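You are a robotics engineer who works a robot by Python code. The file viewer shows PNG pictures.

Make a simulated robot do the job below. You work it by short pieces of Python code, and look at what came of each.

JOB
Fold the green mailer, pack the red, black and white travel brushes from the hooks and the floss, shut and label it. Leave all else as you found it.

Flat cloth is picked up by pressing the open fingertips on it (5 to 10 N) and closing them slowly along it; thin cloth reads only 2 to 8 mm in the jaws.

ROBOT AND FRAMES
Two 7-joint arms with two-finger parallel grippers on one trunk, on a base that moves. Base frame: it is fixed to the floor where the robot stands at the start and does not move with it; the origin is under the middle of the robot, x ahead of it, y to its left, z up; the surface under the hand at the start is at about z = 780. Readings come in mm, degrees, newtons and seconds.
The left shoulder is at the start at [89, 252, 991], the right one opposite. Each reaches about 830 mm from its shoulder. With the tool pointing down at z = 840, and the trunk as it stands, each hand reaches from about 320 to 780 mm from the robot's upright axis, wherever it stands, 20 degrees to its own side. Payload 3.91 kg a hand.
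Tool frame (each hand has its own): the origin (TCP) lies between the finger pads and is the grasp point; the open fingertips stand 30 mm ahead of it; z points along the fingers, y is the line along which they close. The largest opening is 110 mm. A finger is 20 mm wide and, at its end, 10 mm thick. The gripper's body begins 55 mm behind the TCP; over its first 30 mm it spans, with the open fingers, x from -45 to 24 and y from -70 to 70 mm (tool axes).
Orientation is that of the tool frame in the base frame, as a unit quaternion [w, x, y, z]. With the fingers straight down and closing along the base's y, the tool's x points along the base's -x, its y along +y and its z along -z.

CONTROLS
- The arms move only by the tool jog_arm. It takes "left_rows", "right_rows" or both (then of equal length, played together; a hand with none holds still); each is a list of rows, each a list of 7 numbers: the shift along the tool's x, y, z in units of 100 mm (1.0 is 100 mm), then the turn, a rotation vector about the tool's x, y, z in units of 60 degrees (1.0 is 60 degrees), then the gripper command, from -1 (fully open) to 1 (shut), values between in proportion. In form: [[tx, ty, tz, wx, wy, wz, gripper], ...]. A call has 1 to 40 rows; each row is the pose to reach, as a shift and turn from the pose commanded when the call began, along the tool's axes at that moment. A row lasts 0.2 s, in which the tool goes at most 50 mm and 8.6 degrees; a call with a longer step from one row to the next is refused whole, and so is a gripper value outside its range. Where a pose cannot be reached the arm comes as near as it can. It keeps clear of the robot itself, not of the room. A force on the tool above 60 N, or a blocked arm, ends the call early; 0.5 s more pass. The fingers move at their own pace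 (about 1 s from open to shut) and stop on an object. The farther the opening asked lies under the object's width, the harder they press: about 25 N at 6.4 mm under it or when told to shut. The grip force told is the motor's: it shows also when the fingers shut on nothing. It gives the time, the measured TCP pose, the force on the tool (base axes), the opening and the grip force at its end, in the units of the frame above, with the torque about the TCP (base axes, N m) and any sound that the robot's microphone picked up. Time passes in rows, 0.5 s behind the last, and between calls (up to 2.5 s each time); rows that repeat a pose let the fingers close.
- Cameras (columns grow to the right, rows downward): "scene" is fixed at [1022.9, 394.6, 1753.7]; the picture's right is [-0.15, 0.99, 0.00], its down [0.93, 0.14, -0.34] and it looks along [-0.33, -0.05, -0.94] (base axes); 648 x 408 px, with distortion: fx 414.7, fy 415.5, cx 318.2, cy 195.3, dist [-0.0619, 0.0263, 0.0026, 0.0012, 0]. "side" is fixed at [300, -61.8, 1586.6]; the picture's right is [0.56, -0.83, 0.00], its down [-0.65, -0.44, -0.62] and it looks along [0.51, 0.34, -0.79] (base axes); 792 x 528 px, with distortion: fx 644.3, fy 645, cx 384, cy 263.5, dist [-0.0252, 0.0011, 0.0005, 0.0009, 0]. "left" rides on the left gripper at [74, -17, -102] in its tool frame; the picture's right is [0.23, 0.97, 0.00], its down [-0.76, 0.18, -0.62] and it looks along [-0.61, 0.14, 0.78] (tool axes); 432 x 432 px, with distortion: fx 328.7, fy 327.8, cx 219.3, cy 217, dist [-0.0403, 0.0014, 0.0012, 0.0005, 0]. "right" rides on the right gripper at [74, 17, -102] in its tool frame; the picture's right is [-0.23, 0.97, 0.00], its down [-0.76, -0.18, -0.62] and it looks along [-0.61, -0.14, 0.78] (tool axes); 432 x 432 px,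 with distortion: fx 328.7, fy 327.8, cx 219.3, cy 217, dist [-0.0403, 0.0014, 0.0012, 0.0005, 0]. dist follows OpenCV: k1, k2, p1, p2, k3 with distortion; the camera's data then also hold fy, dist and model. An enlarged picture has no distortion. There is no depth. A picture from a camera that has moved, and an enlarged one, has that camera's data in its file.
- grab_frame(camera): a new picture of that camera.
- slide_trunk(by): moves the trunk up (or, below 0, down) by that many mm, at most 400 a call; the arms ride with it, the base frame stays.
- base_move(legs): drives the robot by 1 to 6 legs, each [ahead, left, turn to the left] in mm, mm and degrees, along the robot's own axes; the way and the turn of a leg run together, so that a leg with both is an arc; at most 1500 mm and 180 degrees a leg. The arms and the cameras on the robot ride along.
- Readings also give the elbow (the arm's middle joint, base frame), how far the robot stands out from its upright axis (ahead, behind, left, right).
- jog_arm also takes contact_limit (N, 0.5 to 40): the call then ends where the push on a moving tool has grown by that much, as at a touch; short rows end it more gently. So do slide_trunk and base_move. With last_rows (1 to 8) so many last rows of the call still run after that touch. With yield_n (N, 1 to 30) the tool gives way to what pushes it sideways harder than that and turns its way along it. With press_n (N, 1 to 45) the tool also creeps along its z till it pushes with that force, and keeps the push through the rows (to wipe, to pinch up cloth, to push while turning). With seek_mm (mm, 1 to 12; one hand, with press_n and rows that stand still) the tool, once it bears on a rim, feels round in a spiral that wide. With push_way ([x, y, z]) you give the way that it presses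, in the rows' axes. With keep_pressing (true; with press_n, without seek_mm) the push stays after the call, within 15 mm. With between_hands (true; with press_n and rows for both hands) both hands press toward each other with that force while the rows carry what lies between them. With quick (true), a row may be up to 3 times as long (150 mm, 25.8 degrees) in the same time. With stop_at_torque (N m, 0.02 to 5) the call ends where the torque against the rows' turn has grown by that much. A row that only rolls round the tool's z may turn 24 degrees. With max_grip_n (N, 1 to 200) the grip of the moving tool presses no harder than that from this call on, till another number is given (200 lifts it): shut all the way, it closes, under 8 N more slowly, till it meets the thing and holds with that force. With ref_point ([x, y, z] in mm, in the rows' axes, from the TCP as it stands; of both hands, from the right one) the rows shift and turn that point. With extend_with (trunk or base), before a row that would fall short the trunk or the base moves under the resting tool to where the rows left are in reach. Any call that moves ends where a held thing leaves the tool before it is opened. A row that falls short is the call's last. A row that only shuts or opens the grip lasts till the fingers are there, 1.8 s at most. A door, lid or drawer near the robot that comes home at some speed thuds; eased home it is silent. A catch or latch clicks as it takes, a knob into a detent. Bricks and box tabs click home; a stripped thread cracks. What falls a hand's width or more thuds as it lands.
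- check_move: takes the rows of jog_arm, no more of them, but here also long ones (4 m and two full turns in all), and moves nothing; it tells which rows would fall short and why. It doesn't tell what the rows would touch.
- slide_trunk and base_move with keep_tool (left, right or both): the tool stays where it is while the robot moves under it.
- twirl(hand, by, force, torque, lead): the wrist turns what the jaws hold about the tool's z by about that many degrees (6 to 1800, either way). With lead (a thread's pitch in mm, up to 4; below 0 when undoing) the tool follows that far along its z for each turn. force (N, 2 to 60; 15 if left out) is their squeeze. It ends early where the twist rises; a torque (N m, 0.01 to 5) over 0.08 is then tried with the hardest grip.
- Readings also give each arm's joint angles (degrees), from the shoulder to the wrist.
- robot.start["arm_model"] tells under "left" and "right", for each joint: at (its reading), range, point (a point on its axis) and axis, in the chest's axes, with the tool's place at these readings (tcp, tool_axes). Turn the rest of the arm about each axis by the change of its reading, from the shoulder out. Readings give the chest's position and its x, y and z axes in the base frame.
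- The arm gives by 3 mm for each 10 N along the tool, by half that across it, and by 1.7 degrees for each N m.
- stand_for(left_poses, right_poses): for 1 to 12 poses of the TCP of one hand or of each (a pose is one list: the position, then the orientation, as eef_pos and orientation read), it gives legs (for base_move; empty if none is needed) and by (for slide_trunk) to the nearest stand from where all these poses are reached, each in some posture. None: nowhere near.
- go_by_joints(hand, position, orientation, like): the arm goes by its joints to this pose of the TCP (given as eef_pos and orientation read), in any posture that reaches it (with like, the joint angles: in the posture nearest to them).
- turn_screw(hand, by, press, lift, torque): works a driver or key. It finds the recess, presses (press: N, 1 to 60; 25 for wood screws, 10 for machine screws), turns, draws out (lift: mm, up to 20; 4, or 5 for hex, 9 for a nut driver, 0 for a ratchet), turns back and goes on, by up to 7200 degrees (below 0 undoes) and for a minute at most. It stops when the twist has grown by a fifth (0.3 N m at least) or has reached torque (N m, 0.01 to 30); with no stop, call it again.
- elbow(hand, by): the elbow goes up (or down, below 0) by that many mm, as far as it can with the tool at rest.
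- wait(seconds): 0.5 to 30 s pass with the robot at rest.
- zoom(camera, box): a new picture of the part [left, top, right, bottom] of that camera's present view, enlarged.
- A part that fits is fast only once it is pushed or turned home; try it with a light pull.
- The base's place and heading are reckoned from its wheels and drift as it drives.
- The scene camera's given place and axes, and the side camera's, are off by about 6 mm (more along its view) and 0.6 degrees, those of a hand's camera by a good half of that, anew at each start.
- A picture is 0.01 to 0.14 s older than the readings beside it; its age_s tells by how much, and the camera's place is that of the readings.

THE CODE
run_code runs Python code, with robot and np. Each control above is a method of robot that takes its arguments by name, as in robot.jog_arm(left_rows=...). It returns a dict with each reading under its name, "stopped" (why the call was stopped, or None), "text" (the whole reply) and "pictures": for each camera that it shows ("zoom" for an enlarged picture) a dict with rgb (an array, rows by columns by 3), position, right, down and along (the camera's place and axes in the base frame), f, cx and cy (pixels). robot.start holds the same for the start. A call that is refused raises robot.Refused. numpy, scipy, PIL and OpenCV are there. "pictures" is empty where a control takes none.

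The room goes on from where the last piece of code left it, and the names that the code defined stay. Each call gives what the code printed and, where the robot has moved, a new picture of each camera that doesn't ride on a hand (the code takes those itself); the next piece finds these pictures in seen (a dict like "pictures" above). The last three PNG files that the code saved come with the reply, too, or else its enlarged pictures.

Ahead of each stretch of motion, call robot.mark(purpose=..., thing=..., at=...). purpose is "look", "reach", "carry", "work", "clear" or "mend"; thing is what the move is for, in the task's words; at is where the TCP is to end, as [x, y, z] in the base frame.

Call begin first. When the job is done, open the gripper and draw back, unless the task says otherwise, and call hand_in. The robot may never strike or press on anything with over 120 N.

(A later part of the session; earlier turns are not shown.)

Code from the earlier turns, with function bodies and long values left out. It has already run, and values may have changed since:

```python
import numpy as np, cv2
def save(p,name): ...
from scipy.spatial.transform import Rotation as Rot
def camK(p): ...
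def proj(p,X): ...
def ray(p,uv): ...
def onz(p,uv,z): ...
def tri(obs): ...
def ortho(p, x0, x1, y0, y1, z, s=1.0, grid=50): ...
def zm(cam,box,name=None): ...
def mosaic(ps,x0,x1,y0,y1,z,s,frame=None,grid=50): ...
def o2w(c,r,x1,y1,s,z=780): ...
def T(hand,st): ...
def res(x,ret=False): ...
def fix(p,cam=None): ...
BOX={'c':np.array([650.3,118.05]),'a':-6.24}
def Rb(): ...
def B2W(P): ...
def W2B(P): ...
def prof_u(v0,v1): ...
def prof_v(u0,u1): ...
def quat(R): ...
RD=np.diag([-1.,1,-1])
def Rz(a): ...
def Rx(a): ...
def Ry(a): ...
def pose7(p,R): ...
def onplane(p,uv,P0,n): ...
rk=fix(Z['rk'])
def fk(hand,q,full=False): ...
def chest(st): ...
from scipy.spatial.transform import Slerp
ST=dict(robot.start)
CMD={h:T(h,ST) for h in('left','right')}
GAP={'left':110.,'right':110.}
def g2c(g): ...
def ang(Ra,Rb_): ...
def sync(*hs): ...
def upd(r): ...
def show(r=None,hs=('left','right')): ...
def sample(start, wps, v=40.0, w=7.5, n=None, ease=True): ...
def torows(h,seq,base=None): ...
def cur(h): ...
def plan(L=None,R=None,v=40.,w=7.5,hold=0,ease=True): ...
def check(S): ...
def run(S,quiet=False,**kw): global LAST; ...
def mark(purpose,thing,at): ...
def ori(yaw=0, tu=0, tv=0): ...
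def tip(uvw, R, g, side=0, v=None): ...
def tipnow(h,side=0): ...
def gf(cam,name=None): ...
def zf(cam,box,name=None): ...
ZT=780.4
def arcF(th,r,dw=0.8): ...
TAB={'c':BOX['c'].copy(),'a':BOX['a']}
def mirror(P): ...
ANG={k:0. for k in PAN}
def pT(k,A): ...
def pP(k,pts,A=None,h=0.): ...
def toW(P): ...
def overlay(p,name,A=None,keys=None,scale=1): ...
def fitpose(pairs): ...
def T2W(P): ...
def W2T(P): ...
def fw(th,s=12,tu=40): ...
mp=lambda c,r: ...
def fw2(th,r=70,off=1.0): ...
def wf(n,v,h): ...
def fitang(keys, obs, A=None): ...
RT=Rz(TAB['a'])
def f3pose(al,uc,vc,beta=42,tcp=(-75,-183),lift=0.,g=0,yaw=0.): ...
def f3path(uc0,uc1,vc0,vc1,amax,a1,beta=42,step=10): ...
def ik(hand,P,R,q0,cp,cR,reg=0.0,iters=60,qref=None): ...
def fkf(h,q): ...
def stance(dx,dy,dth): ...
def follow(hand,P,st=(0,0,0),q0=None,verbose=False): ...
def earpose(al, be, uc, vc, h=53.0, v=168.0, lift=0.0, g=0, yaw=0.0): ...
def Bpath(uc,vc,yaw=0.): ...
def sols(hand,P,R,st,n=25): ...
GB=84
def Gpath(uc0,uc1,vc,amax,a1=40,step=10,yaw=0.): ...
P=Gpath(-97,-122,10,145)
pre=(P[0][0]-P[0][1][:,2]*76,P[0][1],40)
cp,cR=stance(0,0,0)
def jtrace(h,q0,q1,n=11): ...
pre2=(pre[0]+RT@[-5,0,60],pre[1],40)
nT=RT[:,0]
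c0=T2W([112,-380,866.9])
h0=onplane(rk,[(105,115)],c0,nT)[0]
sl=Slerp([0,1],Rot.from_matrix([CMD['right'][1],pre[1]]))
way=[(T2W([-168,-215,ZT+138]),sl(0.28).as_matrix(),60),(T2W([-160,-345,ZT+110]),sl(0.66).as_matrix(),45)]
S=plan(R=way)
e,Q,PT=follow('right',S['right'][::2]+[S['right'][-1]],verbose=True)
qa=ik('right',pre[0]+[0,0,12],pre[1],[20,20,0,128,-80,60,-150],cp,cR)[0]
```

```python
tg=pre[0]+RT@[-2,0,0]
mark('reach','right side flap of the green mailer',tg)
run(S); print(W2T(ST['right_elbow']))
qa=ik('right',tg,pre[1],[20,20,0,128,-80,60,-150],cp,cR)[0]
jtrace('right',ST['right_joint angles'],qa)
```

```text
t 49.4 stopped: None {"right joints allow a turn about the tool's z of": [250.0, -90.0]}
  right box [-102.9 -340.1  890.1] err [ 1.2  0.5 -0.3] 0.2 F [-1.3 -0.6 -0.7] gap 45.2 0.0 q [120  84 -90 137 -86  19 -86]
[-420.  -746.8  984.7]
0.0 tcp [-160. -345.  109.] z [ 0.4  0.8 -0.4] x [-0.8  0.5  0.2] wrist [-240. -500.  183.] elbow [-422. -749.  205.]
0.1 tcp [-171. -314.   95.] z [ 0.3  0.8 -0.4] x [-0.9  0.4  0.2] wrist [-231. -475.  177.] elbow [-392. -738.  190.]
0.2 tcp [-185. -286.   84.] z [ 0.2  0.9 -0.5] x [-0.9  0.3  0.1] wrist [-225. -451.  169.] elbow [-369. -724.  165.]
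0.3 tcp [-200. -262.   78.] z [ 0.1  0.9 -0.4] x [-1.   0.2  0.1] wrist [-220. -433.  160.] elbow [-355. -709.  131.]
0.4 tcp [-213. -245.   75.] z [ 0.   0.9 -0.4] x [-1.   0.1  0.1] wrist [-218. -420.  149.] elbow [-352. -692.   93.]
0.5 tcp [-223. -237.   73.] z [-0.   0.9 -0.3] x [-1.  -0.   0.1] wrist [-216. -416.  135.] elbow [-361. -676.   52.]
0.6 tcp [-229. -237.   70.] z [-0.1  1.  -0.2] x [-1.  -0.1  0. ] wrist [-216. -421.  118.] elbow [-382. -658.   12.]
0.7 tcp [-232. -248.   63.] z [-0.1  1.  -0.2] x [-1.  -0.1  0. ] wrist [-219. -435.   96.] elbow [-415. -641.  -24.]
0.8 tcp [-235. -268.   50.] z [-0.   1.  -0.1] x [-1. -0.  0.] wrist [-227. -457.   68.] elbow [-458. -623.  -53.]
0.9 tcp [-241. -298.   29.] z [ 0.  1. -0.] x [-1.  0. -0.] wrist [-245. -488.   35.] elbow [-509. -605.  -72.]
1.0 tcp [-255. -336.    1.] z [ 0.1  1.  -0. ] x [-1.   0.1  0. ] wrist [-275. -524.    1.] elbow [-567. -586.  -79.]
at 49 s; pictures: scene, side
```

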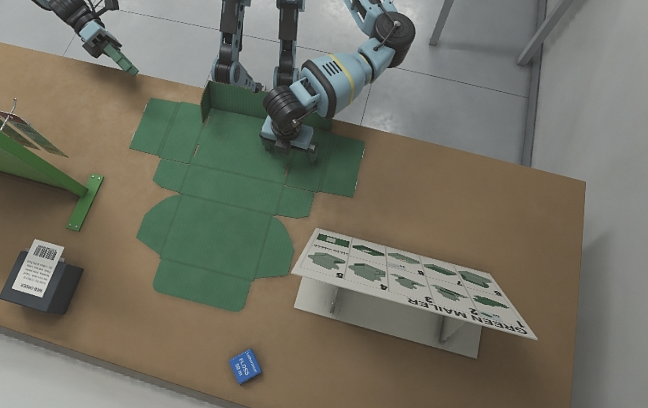

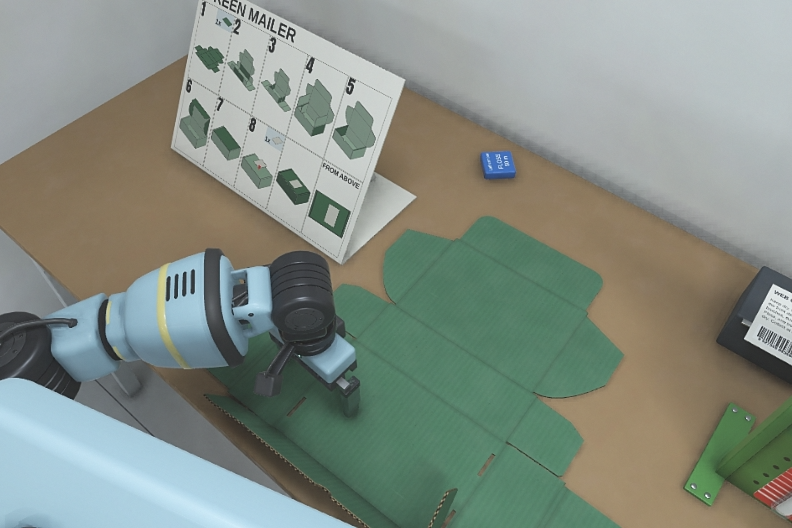

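```python
tg=pre[0]+RT@[-10,-2,4]
qa=ik('right',tg,pre[1],[20,20,0,128,-80,60,-150],cp,cR)[0]
mark('reach','right side flap of the green mailer',tg)
r=robot.go_by_joints(hand='right',position=[float(x) for x in tg],orientation=quat(pre[1]),like=[float(x) for x in qa]); upd(r); CMD['right']=(tg,pre[1]); show(r); print(W2T(ST['right_elbow']),W2T(T('right',ST)[0]))
print('blank centre in table frame',W2T(B2W([0,0,0])),BOX['a']-TAB['a'],'left',W2T(T('left',ST)[0]))
```

```text
t 54.3 stopped: stopped (right hand): the force on the tool passed its limit at 72 N (the readings are from after the stop); the commanded pose is now the measured one {'stops so far': '1, the hardest at 72 N', 'stopped (right hand)': 'the force on the tool passed its limit at 72 N (the readings are from after the stop); the commanded pose is now the measured one'}
  left box [  1.3 121.4 812.8] err [ 3.5  0.2 -4.3] 1.3 F [1.3 1.9 3.4] gap 110.3 0.5 q [121  41 -81  88  86 -95  38]
  right box [-126.7 -390.8  819.5] err [ 80.3 -60.8  34.1] 24.0 F [2.3 0.9 5.6] gap 44.7 0.6 q [  10  109  -12  132 -124  -27  -81]
[-416.2 -737.6 1071.7] [-181.  -395.9  819.5]
blank centre in table frame [-66.4  -1.3   0. ] 1.7686311456647896 left [-68.9 120.1 812.8]
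at 54 s; hardest force stop 72 N; pictures: scene, side
```

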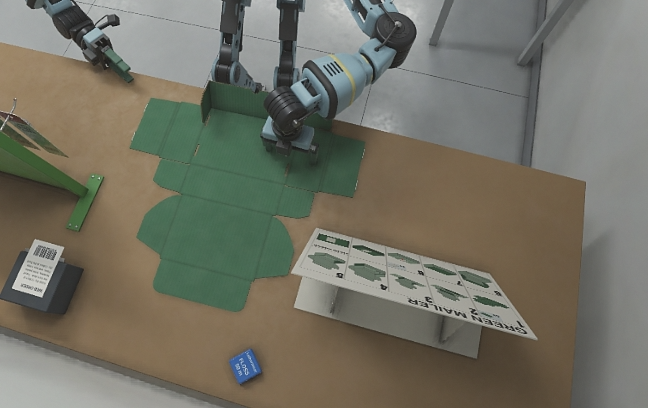

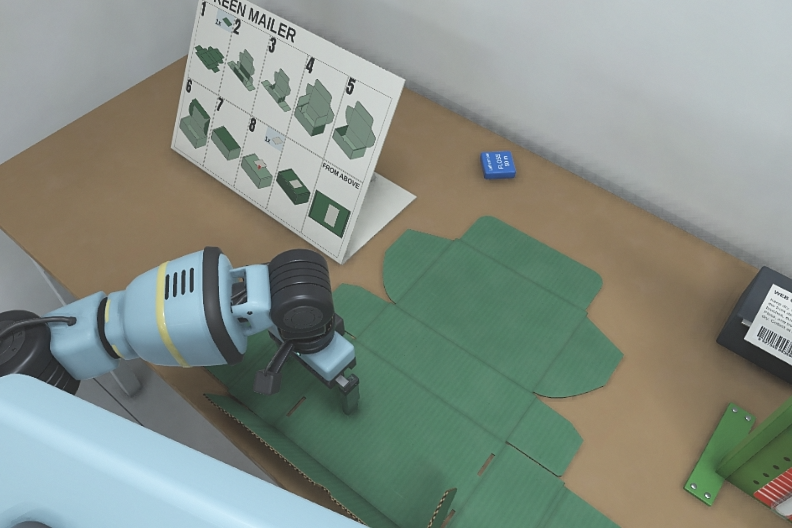

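```python
print(r['text']); sync('right'); GAP['right']=45
p,R=CMD['right']; print(np.round(RT.T@R,2))
cp,cR=stance(0,0,0)
for q,pts in sols('right',P[0][0],P[0][1],(0,0,0),40):
    e,Q,PT=follow('right',P,q0=q); print(round(e.max()),q.round(),W2T(pts[3]).round(),'->',Q[-1].round(),W2T(PT[-1,3]).round())
way=[(p+RT@[-5,0,18],R,45),(T2W([-245,-365,ZT+50]),Slerp([0,1],Rot.from_matrix([R,pre[1]]))(0.7).as_matrix(),45),(tg,pre[1],45)]
S=plan(R=way,v=30); check({'right':S['right']+P})
p1=zf('scene',[20,0,180,110],'a1')
```

```text
time: 54.3
left_eef_pos: [594.9, 244.9, 812.8]
left_orientation: [0.009, 0.074, 0.997, 0.0]
left_wrist_force: [1.4, 1.8, 3.4]
left_torque: [-0.03, 0.01, 0.08]
left_finger_gap: 110.3
left_finger_force: 0.5
left_joint angles: [121.3, 41.0, -81.1, 88.0, 85.5, -94.7, 38.0]
left_elbow: [361.2, 448.4, 975.4]
right_eef_pos: [427.3, -255.8, 819.5]
right_orientation: [0.198, 0.172, 0.77, 0.581]
right_wrist_force: [2.4, 0.7, 5.6]
right_torque: [-0.21, 0.04, 0.1]
right_finger_gap: 44.7
right_finger_force: 0.6
right_joint angles: [10.3, 108.7, -12.4, 131.7, -124.3, -27.2, -80.6]
right_elbow: [156.4, -569.9, 1071.7]
trunk travel left (down, up): [-253.0, 262.0]
robot x, y, heading: [-1.4, 2.6, -0.0]
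stands out: [645.0, 321.0, 520.0, 648.0]
chest position: [71.5, -0.4, 1005.7]
chest axes: [[0.808, 0.0007, -0.5891], [-0.0006, 1.0, 0.0003], [0.5891, 0.0002, 0.808]]
stops so far: 1, the hardest at 72 N
stopped (right hand): the force on the tool passed its limit at 72 N (the readings are from after the stop); the commanded pose is now the measured one
[[-0.9  0.   0.4]
 [ 0.4  0.3  0.9]
 [-0.1  1.  -0.2]]
0 [  88.   69.  -92.  129. -156.  -22.  -62.] [-371. -714.  900.] -> [ 138.   36. -135.   74. -144.  -64.  111.] [-221. -575. 1032.]
0 [  26.   -2.   10.  129.  -91.   88. -151.] [-549. -429.  661.] -> [ 79.  17. -10.  74. -74.  85. -10.] [-272. -497.  779.]
0 [ 43.  59. -40. 129. 142. -25.  -5.] [-443. -700.  812.] -> [ 96.  40. -59.  74. 150. -62. 151.] [-256. -596.  872.]
0 [  30.  -16.   20.  129.   83. -105.   27.] [-534. -347.  670.] -> [ 79.  17. -10.  74. 106. -85. 170.] [-272. -496.  779.]
102 [-59. 117.  48. 129.  54.  32.  91.] [-319. -695.  960.] -> [-64. 136.  93.  77. 162. -56. 148.] [-242. -611.  950.]
0 [  33.   51.  -26.  129.  -56.   34. -169.] [-475. -675.  772.] -> [ 95.  39. -57.  74. -33.  62. -28.] [-257. -593.  867.]
71 [ 74.  68. -76. 129.   8.  21. 133.] [-389. -715.  878.] -> [ 97.  40. -60.  74. 151. -61. 150.] [-255. -597.  875.]
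102 [-36. 142.  14. 129.  79.  61.  74.] [-236. -598. 1050.] -> [-64. 136.  93.  77. 162. -56. 148.] [-242. -611.  950.]
71 [ 47.  62. -45. 129. -31.  23. 169.] [-433. -704.  825.] -> [ 97.  40. -60.  74. 151. -61. 150.] [-255. -597.  875.]
0 [ -63.  116.   54.  129. -129.  -30.  -86.] [-327. -700.  950.] -> [ -41.  145.   43.   74. -142.  -64.  110.] [-220. -572. 1037.]
22 rows; check: every row is in reach
at 54 s; pictures: scene, side, a1.png
```

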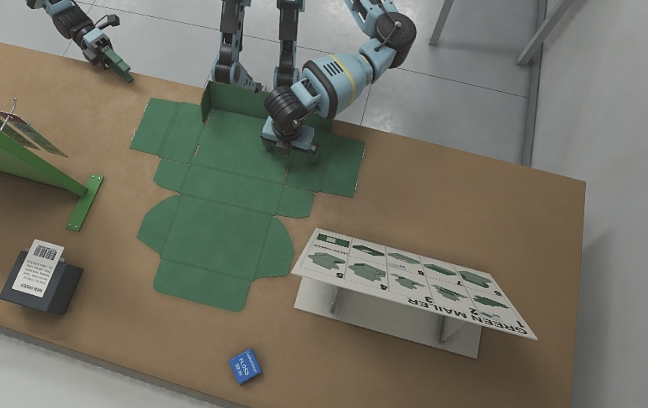

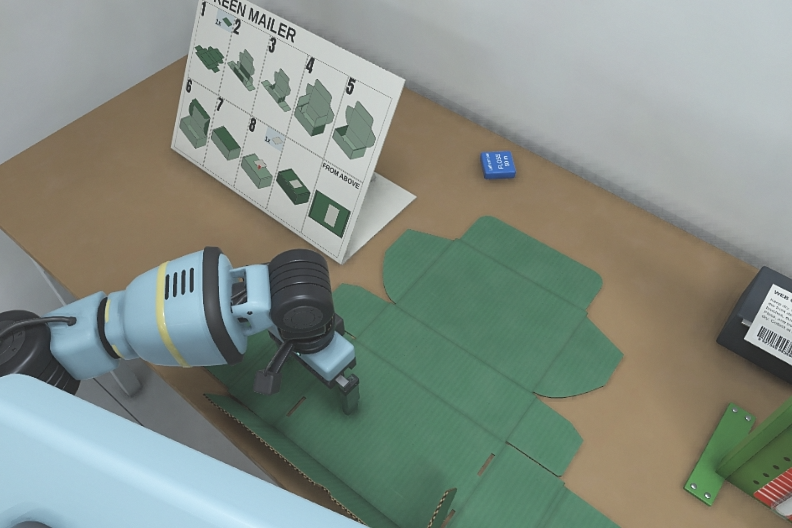

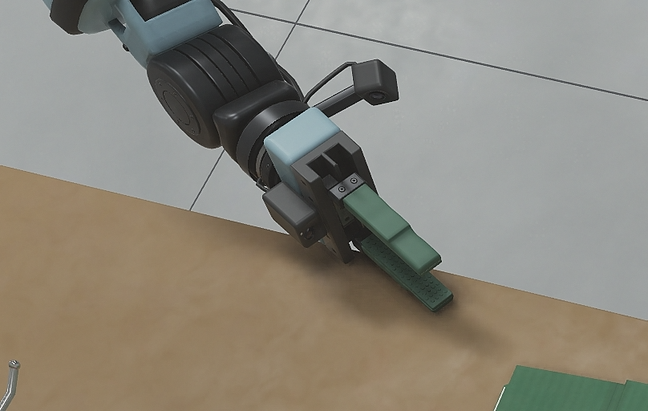

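```python
p,R=CMD['right']
way=[(p+RT@[-14,0,30],R,45),(T2W([-250,-362,ZT+55]),Slerp([0,1],Rot.from_matrix([R,pre[1]]))(0.75).as_matrix(),45),(tg,pre[1],45)]
S=plan(R=way,v=25)
mark('mend','right side flap of the green mailer',tg)
run(S); print(W2T(ST['right_elbow']),W2T(T('right',ST)[0]))
sync('right')
p1=gf('right','a1')
```

```text
t 56.3 stopped: None {"right joints allow a turn about the tool's z of": [270.0, -110.0], 'stops so far': '1, the hardest at 72 N'}
  right box [-208.6 -331.5  784.9] err [-1.6 -1.5 -0.5] 0.5 F [ 0.   0.8 -0.4] gap 45.1 0.1 q [ -33  111   16  129 -135  -46  -83]
[-353.4 -718.9 1014.9] [-264.7 -339.1  784.9]
at 56 s; pictures: scene, side, a1.png
```

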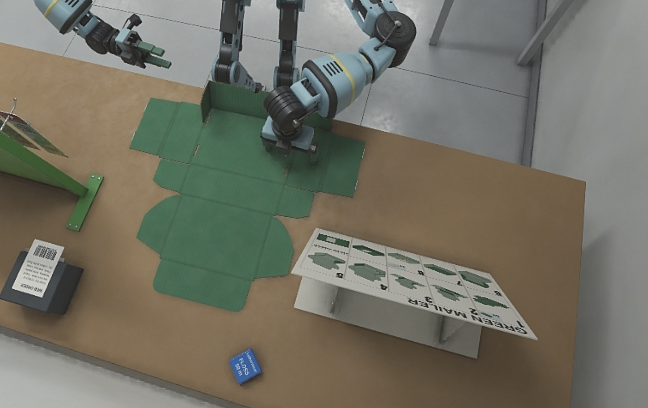

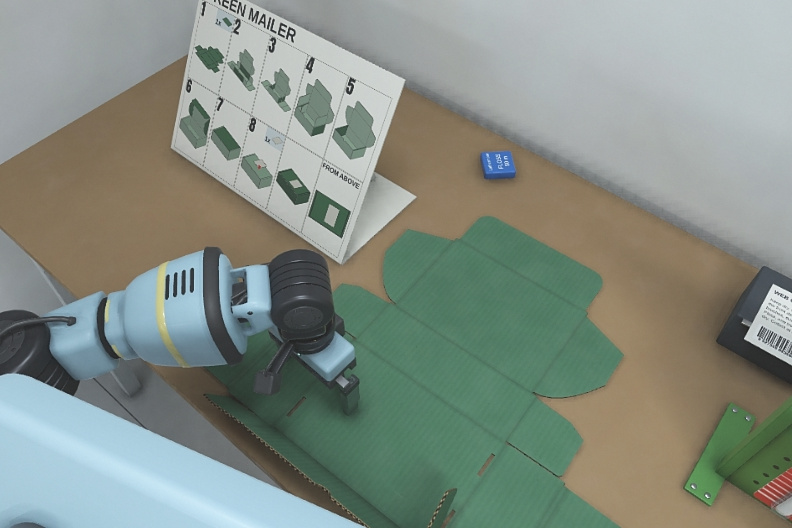

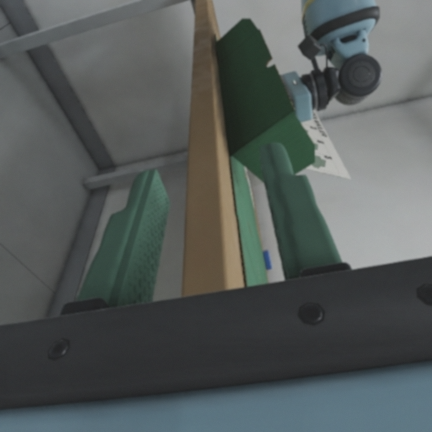

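```python
sync('left'); p0,R0=CMD['left']
d=RT@np.array([-114.,9,0])
ss=[0,0,0,0.03,0.1,0.22,0.36,0.5,0.64,0.78,0.9,0.97,1,1]
seq=[(p0+d*s,Rz(-3.5*s)@R0,110) for s in ss]
mark('work','green mailer',p0+d)
r=run({'left':seq},press_n=12,keep_pressing=True); print(W2T(T('left',ST)[0]))
ps=[zf('scene',[x,y,x+160,y+100]) for x in (110,230) for y in (20,100,180)]
mosaic(ps,-320,260,-320,320,782.4,1.6,frame=T2W).save('o2.png')
p1=gf('right','a1')
```

```text
t 59.5 stopped: None {"left joints allow a turn about the tool's z of": [210.0, -120.0], 'stops so far': '1, the hardest at 72 N'}
  left box [-109.5  132.9  813.3] err [ 2.9 -0.7  0.6] 0.2 F [ 4.8 -0.3 11.6] gap 110.2 0.1 q [117  56 -78 116  87 -95  47]
[-180.   128.1  813.3]
at 60 s; pictures: scene, side, o2.png, a1.png
```

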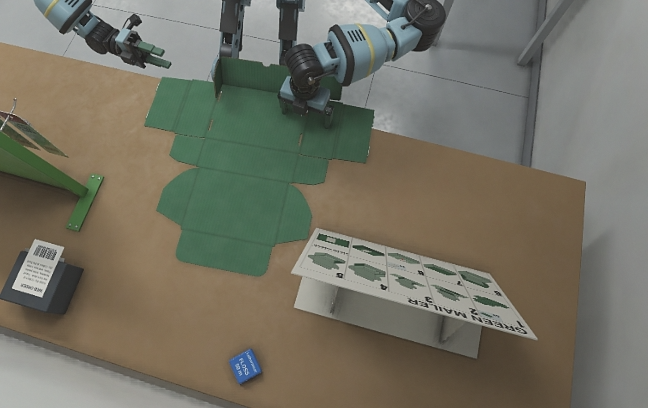

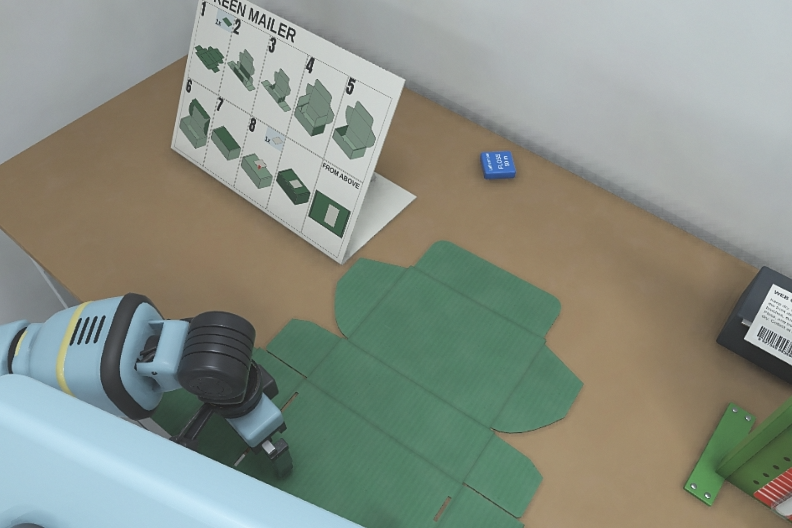

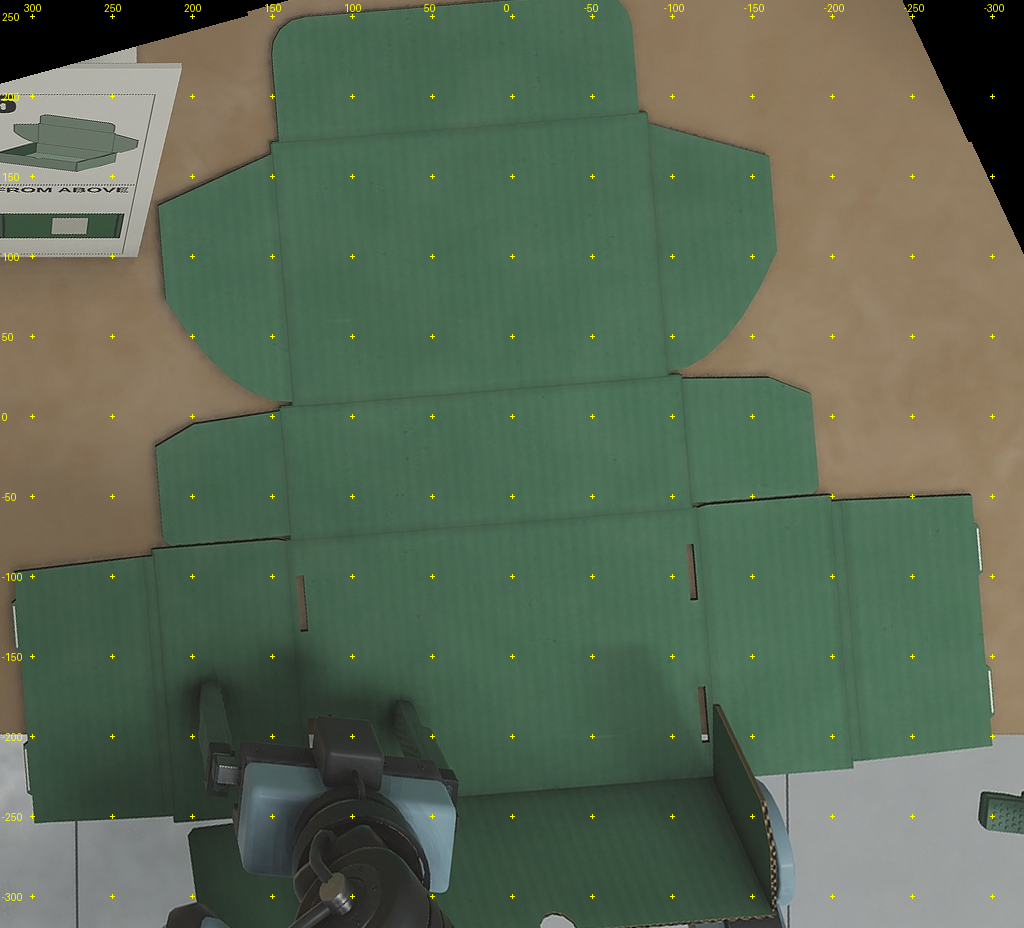

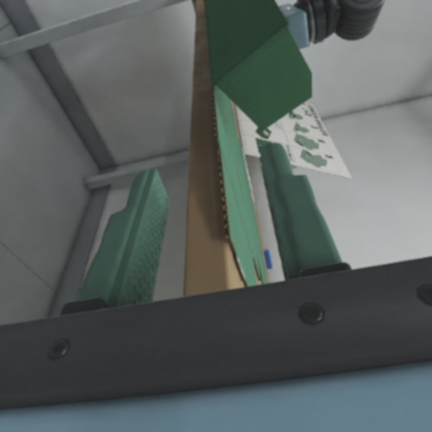

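```python
def ttip(uvw,R,g,side=0,v=None):
    out=(T2W([uvw[0],uvw[1],uvw[2]+ZT])-R@np.array([0,side*g/2,30.]),R,g)
    return out+(v,) if v else out
p,R=T('left',ST); CMD['left']=(p-[0,0,3.0],R)   # the pressing aim lies about 3 mm under the tool
RL=RT@RD
Lw=[ttip((-181,120,9),R,110,v=8),ttip((-192,60,9),RL,110),ttip((-208,12,7),RL,110)]
mark('mend','green mailer',Lw[-1][0])
run(plan(L=Lw,v=32)); sync('left'); print(W2T(T('left',ST)[0]))
Lw=[ttip((-220,10,5.5),RL,110),ttip((-257,10,5.5),RL,110)]
mark('work','green mailer',Lw[-1][0])
run(plan(L=Lw,v=9)); print(W2T(T('left',ST)[0]))
ps=[zf('scene',[x,y,x+160,y+100]) for x in (110,230) for y in (20,100,180)]
mosaic(ps,-320,260,-320,320,782.4,1.6,frame=T2W).save('o2.png')
p1=gf('right','a1')
```

```text
t 61.2 stopped: None {"left joints allow a turn about the tool's z of": [240.0, -100.0], 'stops so far': '1, the hardest at 72 N'}
  left box [-144.4   18.9  814.5] err [-3.3  1.2 -2.9] 0.5 F [0.4 0.1 0.9] gap 110.3 0.0 q [118  41 -79 121  88 -98  73]
[-211.4   13.1  814.5]
t 63.3 stopped: None {"left joints allow a turn about the tool's z of": [250.0, -90.0], 'stops so far': '1, the hardest at 72 N'}
  left box [-189.7   17.7  815.7] err [ 0.5  0.5 -0.2] 0.1 F [-0.6 -0.4 -0.3] gap 110.3 0.1 q [118  43 -78 131  89 -98  81]
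[-256.6   10.5  815.7]
at 63 s; pictures: scene, side, o2.png, a1.png
```

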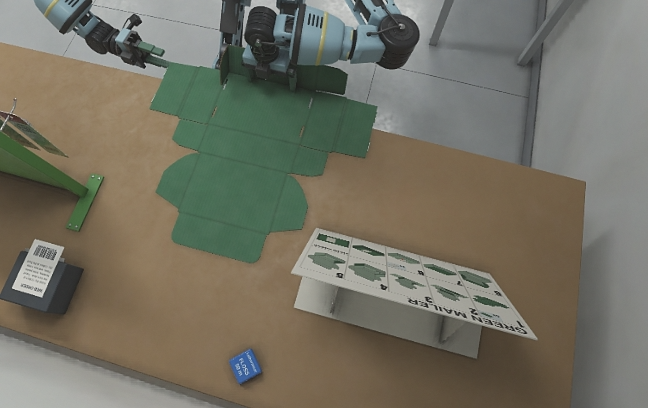

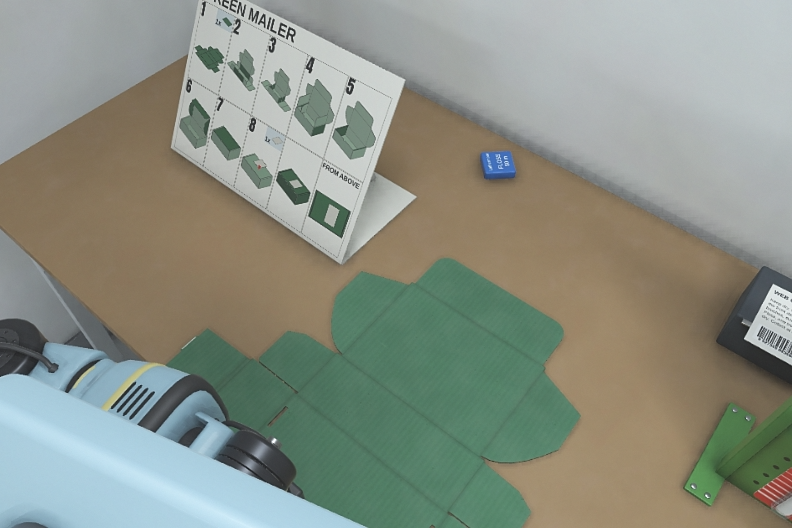

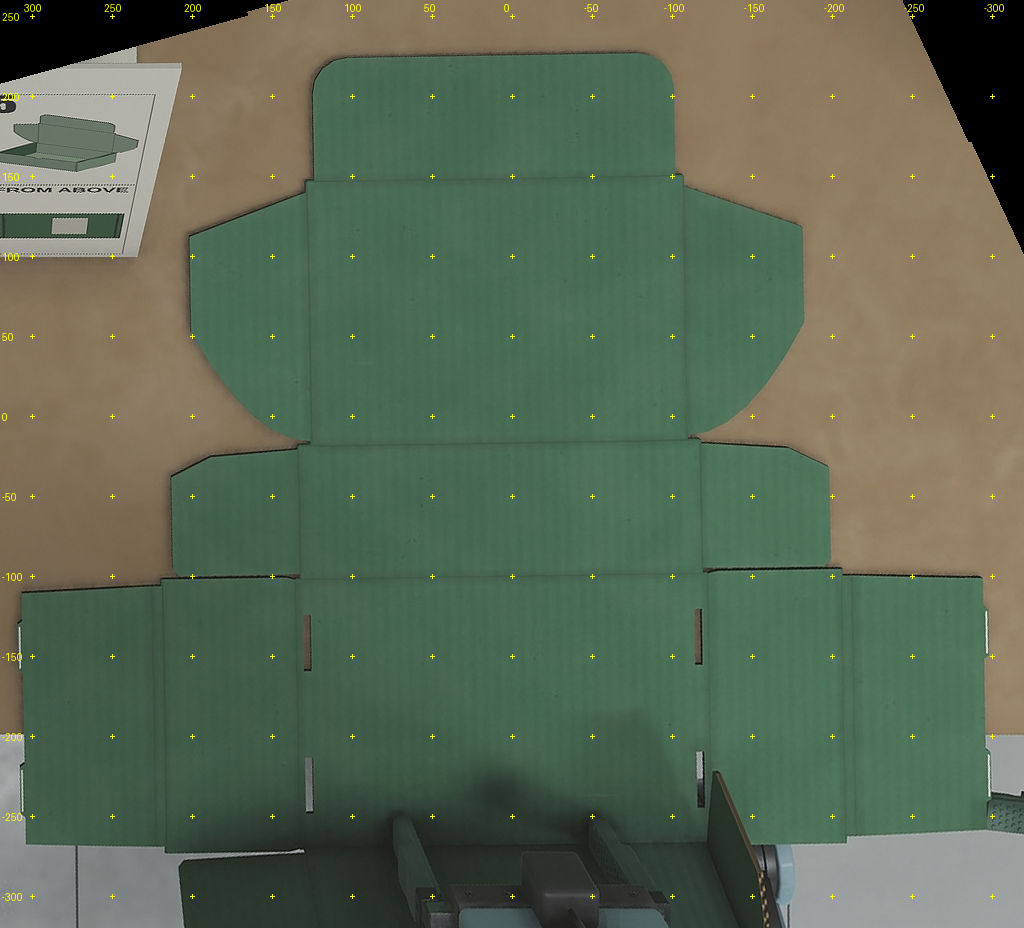

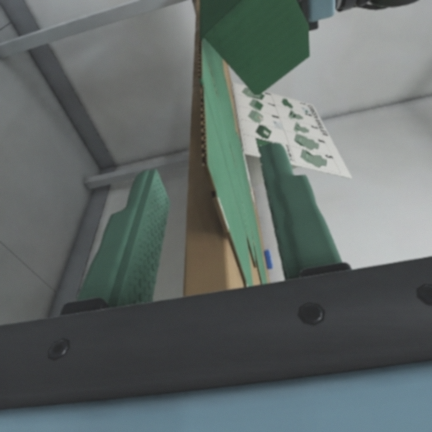

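```python
mt=lambda c,r:T2W([260-r/1.6,320-c/1.6,0])
fitpose([((44.7,122.2),mt(307.5,643)),((44.7,-122.2),mt(698.5,636.5)),((-44.7,122.2),mt(309.5,785)),((-44.7,-122.2),mt(700.5,779)),((78.7,300),mt(22,592)),((78.7,-300),mt(982,577)),((167.2,125.5),mt(297,445)),((167.2,-125.5),mt(700,438))])
c=W2T(B2W([84.2,0,0])); YAW=BOX['a']-TAB['a']; print(c,YAW)
UC0,VC0=c[0],c[1]; GT=(-66,-270)
sync()
P0=f3pose(0,UC0,VC0,GB,GT,yaw=YAW)
Lw=[ttip((-245,15,60),RL,110),ttip((-225,70,118),RL,110),ttip((-205,260,110),RL,110),ttip((-190,410,80),RL,110)]
Rw=[(P0[0]-P0[1][:,2]*40+RT@[-4,0,0],P0[1],36),(P0[0],P0[1],26)]
S=plan(Lw,Rw,v=45); r=check(S)
if 'every row is in reach' in r['text']:
    mark('reach','right side flap of the green mailer',P0[0]); run(S); p1=gf('right','a1')
```

```text
fit [468.  143.2] -5.302379437733736 res [0.7 0.6 0.1 0.3 0.2 0.4 1.2 0.9]
[-99.7   6.5   0. ] 0.9376205622662646
13 rows; check: every row is in reach
t 67.1 stopped: None {"left joints allow a turn about the tool's z of": [170.0, -160.0], "right joints allow a turn about the tool's z of": [270.0, -90.0], 'stops so far': '1, the hardest at 72 N'}
  left box [  2.2 404.3 889. ] err [ 1.7 -0.6 -1.4] 0.2 F [-0.4 -0.5 -0.3] gap 110.3 0.0 q [ 130   74  -79   84   89 -104    3]
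  right box [ -67.6 -271.8  782.6] err [-1.6 -1.8  1.2] 0.4 F [-0.2 -0.4 -0.3] gap 26.0 0.0 q [ -46  123   32  129 -120  -41  -93]
at 67 s; pictures: scene, side, a1.png
```

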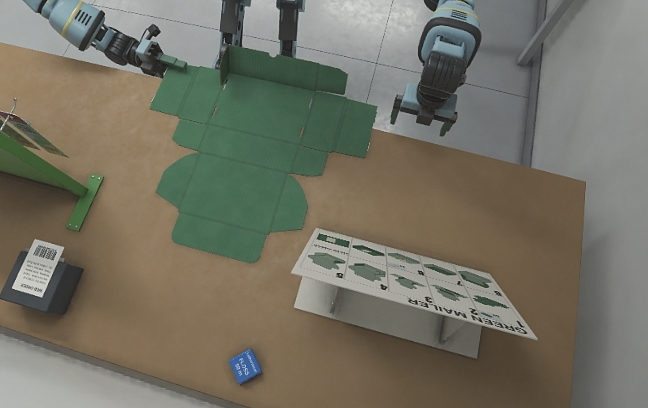

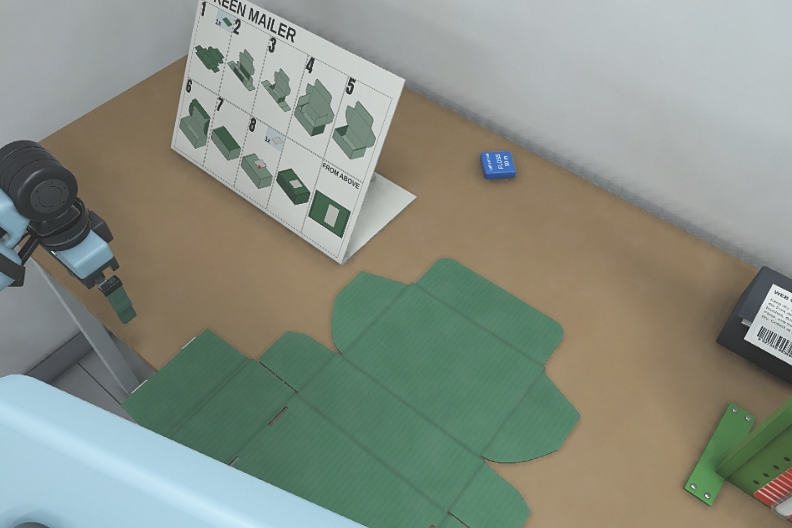

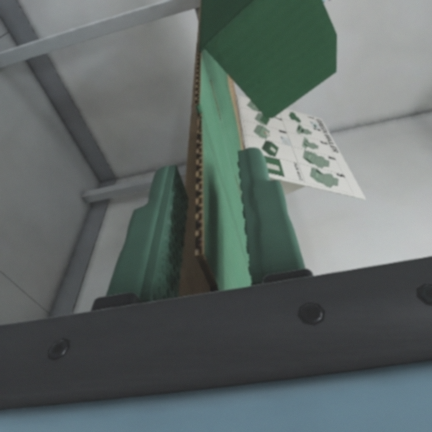

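```python
GT=(-67.6,-271.8); sync('right')
def G(al,uc,lift=None,g=0): return f3pose(al,uc,VC0,GB,GT,lift=(3.5*np.sin(np.radians(al)) if lift is None else lift),yaw=YAW,g=g)
def sm(s): s=min(1,max(0,s)); return s*s*(3-2*s)
UC1=-122.
P=[G(a,UC0+(UC1-UC0)*sm(a/40)) for a in [2,6,11,17,23,29,35,41,47,53,59,64,68,70]]
Pall=P+[G(a,UC1) for a in (80,90,100,110,120,130,138,145)]
r=check({'right':Pall})
if 'every row is in reach' in r['text']:
    mark('work','back wall of the green mailer',P[-1][0])
    r=run({'right':[G(0,UC0)]*2+P}); print(r['right_torque'],W2T(ST['right_elbow']))
    p1=gf('right','a1'); p2=zf('scene',[110,20,390,280],'a2')
```

```text
22 rows; check: every row is in reach
t 70.7 stopped: None {"right joints allow a turn about the tool's z of": [170.0, -210.0], 'stops so far': '1, the hardest at 72 N'}
  right box [   9.8 -273.2  928.5] err [-0.3 -1.8  1.2] 1.0 F [0.2 0.1 0.8] gap 2.6 25.0 q [  -6  134   18  125 -120  -45    9]
[0.03, -0.43, -0.06] [-310.4 -643.8 1147.2]
at 71 s; pictures: scene, side, a1.png, a2.png
```

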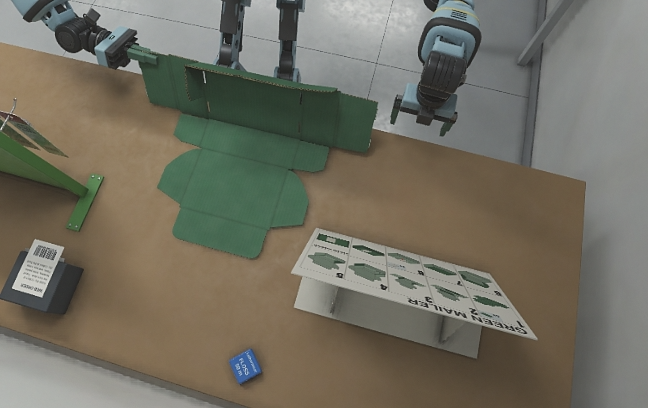

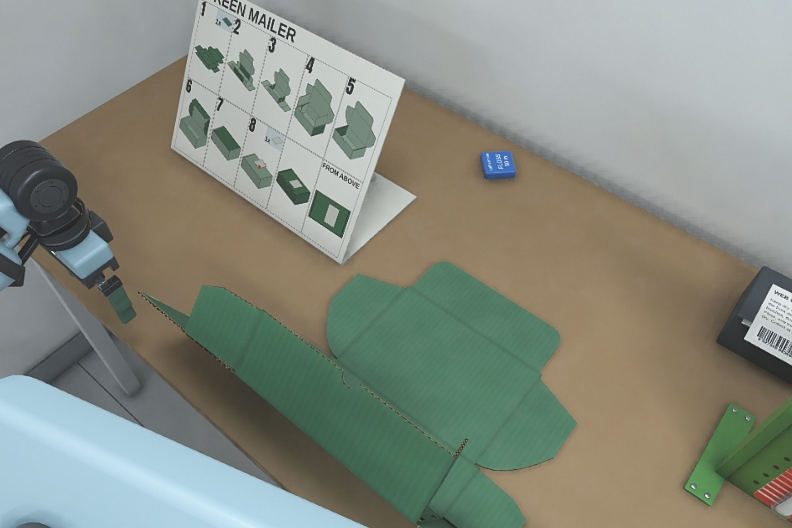

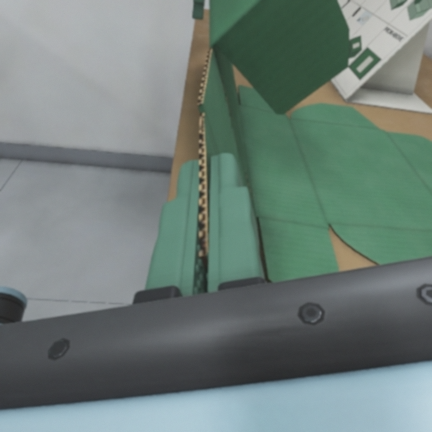

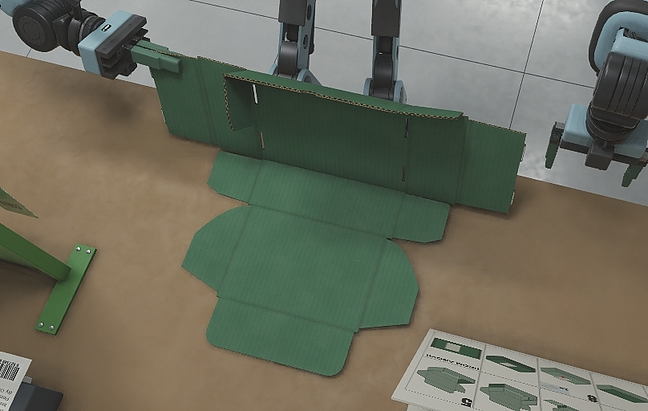

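```python
P=[G(a,UC1) for a in [72,77,83,90,97,104,111,118,124,128,130]]
mark('work','back wall of the green mailer',P[-1][0])
r=run({'right':P}); print(r['right_torque'],W2T(ST['right_elbow']))
p1=gf('right','a1'); p2=zf('scene',[110,20,390,280],'a2'); p3=zf('side',[130,230,600,528],'a3')
```

```text
t 73.2 stopped: None {"right joints allow a turn about the tool's z of": [80.0, -280.0], 'stops so far': '1, the hardest at 72 N'}
  right box [ 160.3 -272.5  901.4] err [ 0.8 -1.1  1. ] 0.5 F [ 0.  -0.3  2.1] gap 2.7 24.4 q [ -30  144   35   83 -137  -63   93]
[0.21, -0.13, -0.12] [-233.8 -582.3 1076.7]
at 73 s; pictures: scene, side, a1.png, a2.png, a3.png
```

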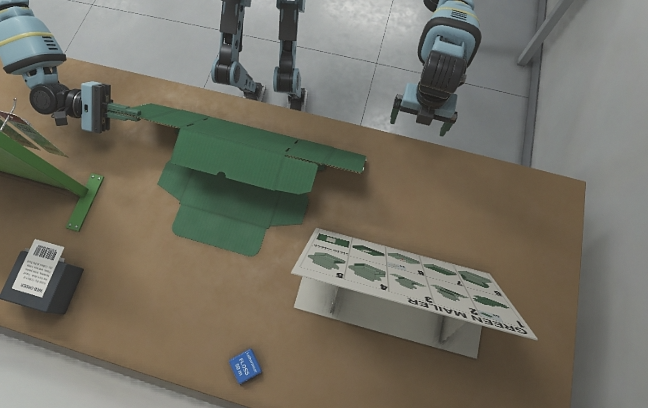

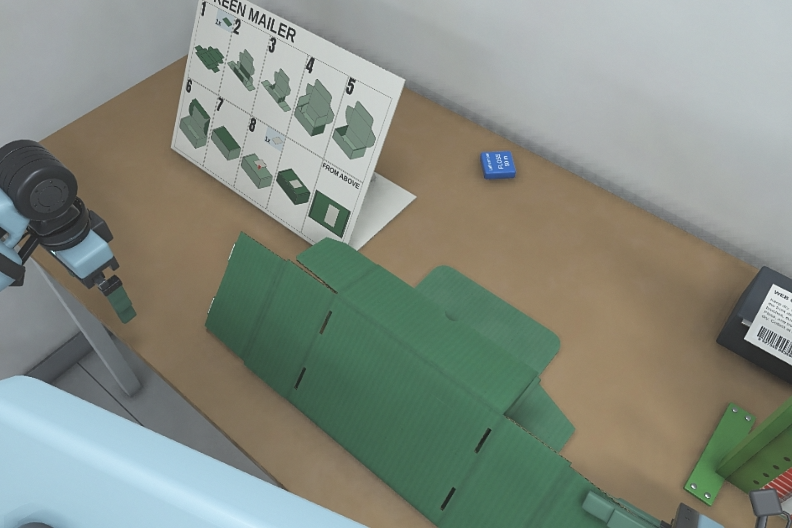

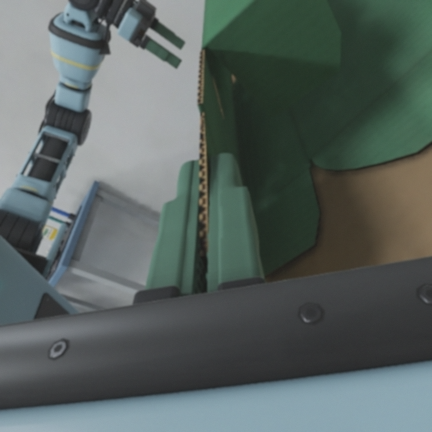

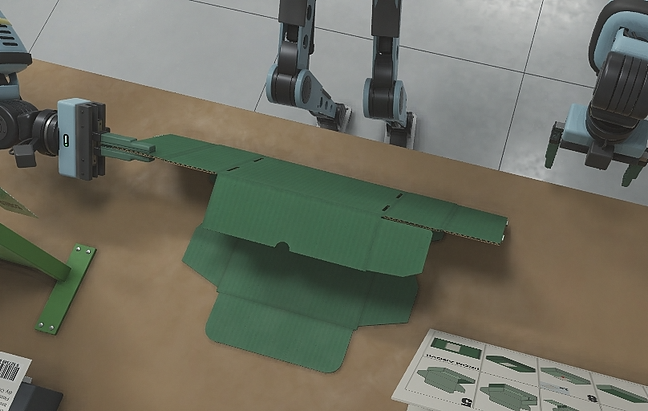

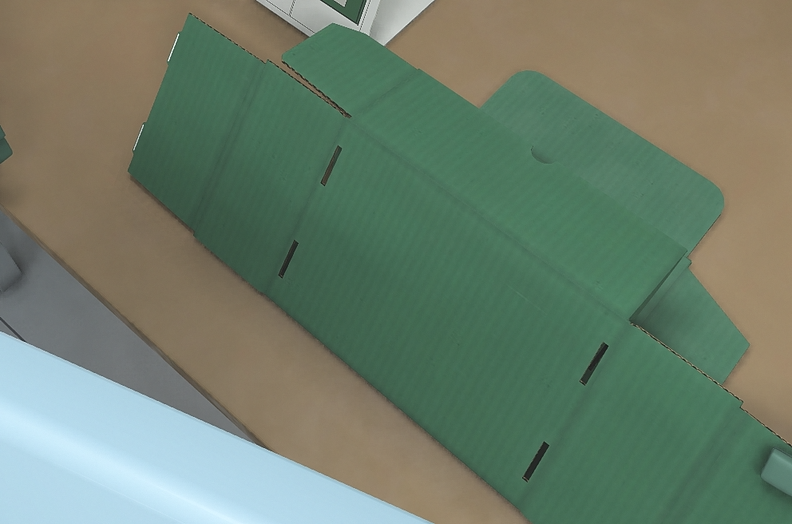

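```python
for nm,a,b in [('fcL',(352,118),(380,219)),('fcR',(631,321),(217,175)),('slot FL',(332,165),(385.5,208)),('slot BL',(288,258),(398.5,196.5)),('slot BR',(536,461),(258,160)),('slot FR',(594,363),(231.5,169.5)),('notch',(543,162),(283,242))]:
    X,e=tri([(p3,a),(p2,b)]); print(nm,W2T(X)-[0,0,ZT],np.round(e[0],1))
print(W2T(T('right',ST)[0])-[0,0,ZT])
check({'right':[G(a,UC1) for a in (134,138,142,146)]})
```

```text
fcL [ -4.8 133.1 132.6] 0.4
fcR [  -8.5 -120.5  133.4] 0.7
slot FL [-34.7 129.6 106. ] 0.3
slot BL [-90.9 130.1  36.5] 0.8
slot BR [ -93.1 -114.4   36.7] 0.1
slot FR [ -35.7 -115.5  105.5] 1.0
notch [ 62.5   4.  119.4] 1.8
[ -19.1 -264.7  121. ]
4 rows; check: every row is in reach
at 73 s; pictures: scene, side
```

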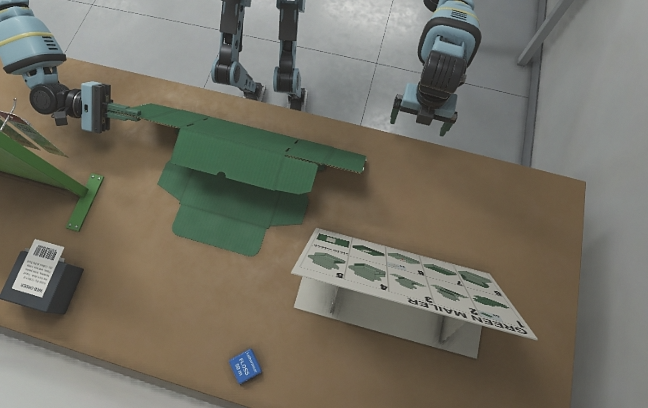

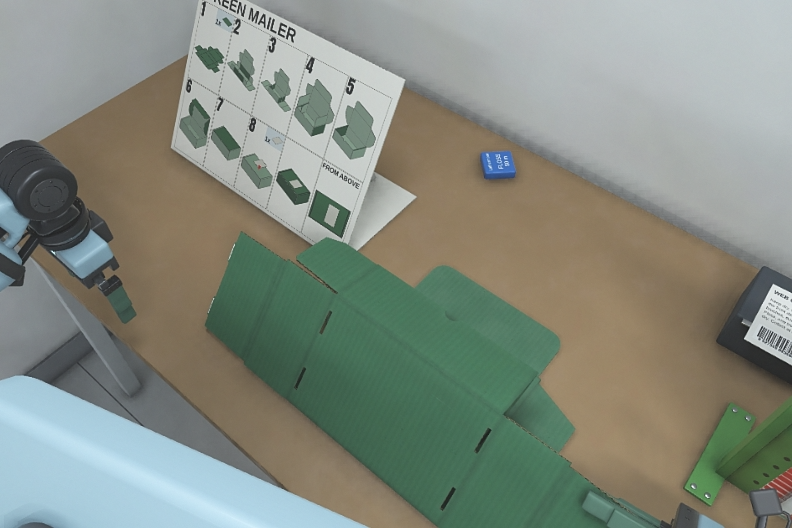

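```python
P=[G(a,u,l) for a,u,l in [(133,-124,2),(138,-128,1),(143,-132,0.5),(146,-134,0),(146,-134,0),(146,-134,0)]]
mark('work','back wall of the green mailer',P[-1][0])
r=run({'right':P}); print(r['right_torque'],W2T(ST['right_elbow']))
p2=zf('scene',[110,20,390,280],'a2'); p3=zf('side',[130,230,600,528],'a3')
def ucr(a): return -134+12*sm((146-a)/40)+(UC0+122)*sm((55-a)/48)
P=[G(a,ucr(a),lift=4*np.sin(np.radians(a))+0.7) for a in [143,137,130,122,114,106,98,90,82,74,66,58,50,42,34,26,19,12,6,2,0]]
r=check({'right':P})
if 'every row is in reach' in r['text']:
    mark('carry','green mailer',P[-1][0]); r=run({'right':P}); print(r['right_torque'])
    p1=gf('right','a1')
```

```text
t 74.4 stopped: None {"right joints allow a turn about the tool's z of": [60.0, -290.0], 'stops so far': '1, the hardest at 72 N'}
  right box [ 176.8 -274.   873. ] err [ 1.  -2.8  6.7] 1.7 F [ 3.4 -2.8 10.6] gap 2.7 25.2 q [ -40  145   42   74 -140  -67  109]
[0.69, 0.08, -0.17] [-218.6 -570.8 1039.7]
21 rows; check: every row is in reach
t 79.2 stopped: None {"right joints allow a turn about the tool's z of": [270.0, -90.0], 'stops so far': '1, the hardest at 72 N'}
  right box [ -65.9 -271.4  781.7] err [ 1.7  0.4 -0.4] 0.2 F [-0.2  0.6  0. ] gap 2.3 24.7 q [ -58  115   48  129 -130  -32  -85]
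[-0.01, 0.01, 0.02]
at 79 s; pictures: scene, side, a2.png, a3.png, a1.png
```

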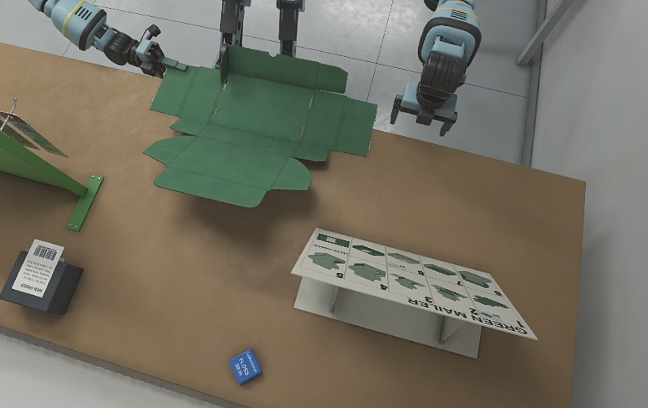

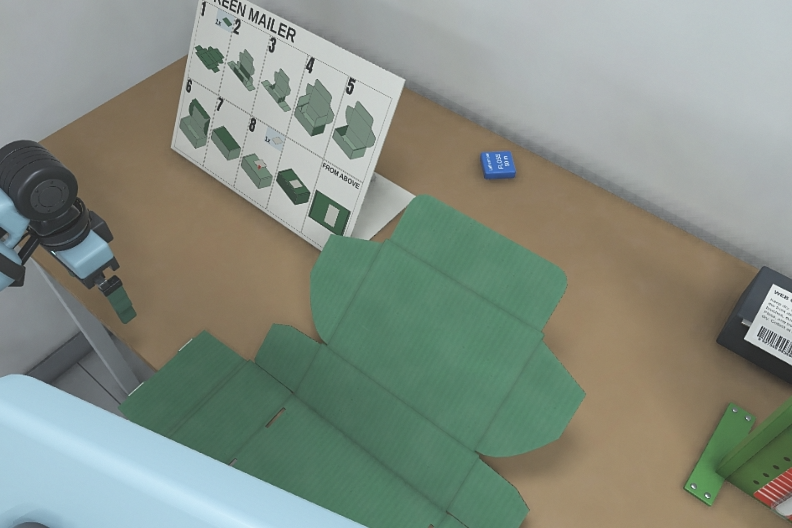

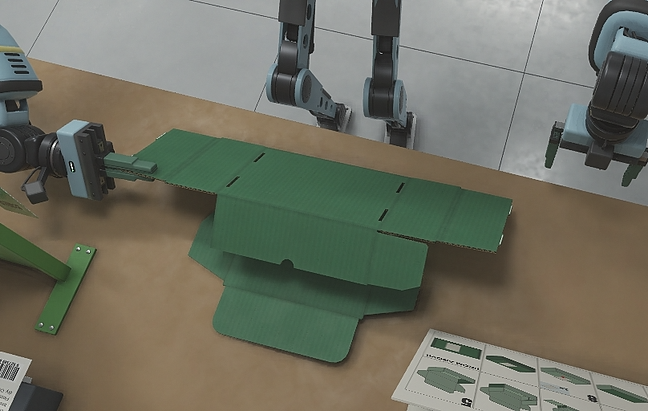

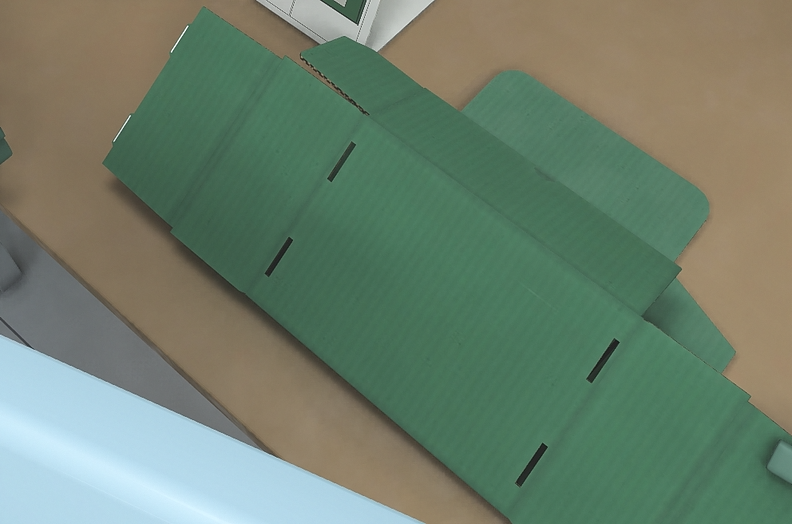

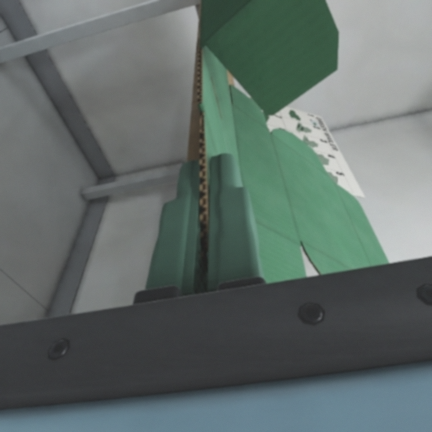

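```python
p2=zf('scene',[130,30,390,220],'a2'); p3=zf('side',[170,180,600,528],'a3')
ANG.update(B=50,lid=-12,F=65,eFR=97)
overlay(p2,'a2'); overlay(p3,'a3')
ps=[zf('scene',[x,y,x+160,y+100]) for x in (110,230) for y in (20,100)]
mosaic(ps,-320,-40,-320,320,782.4,1.6,frame=T2W).save('o2.png')
```

```text
at 79 s; pictures: a2.png, a3.png, o2.png
```

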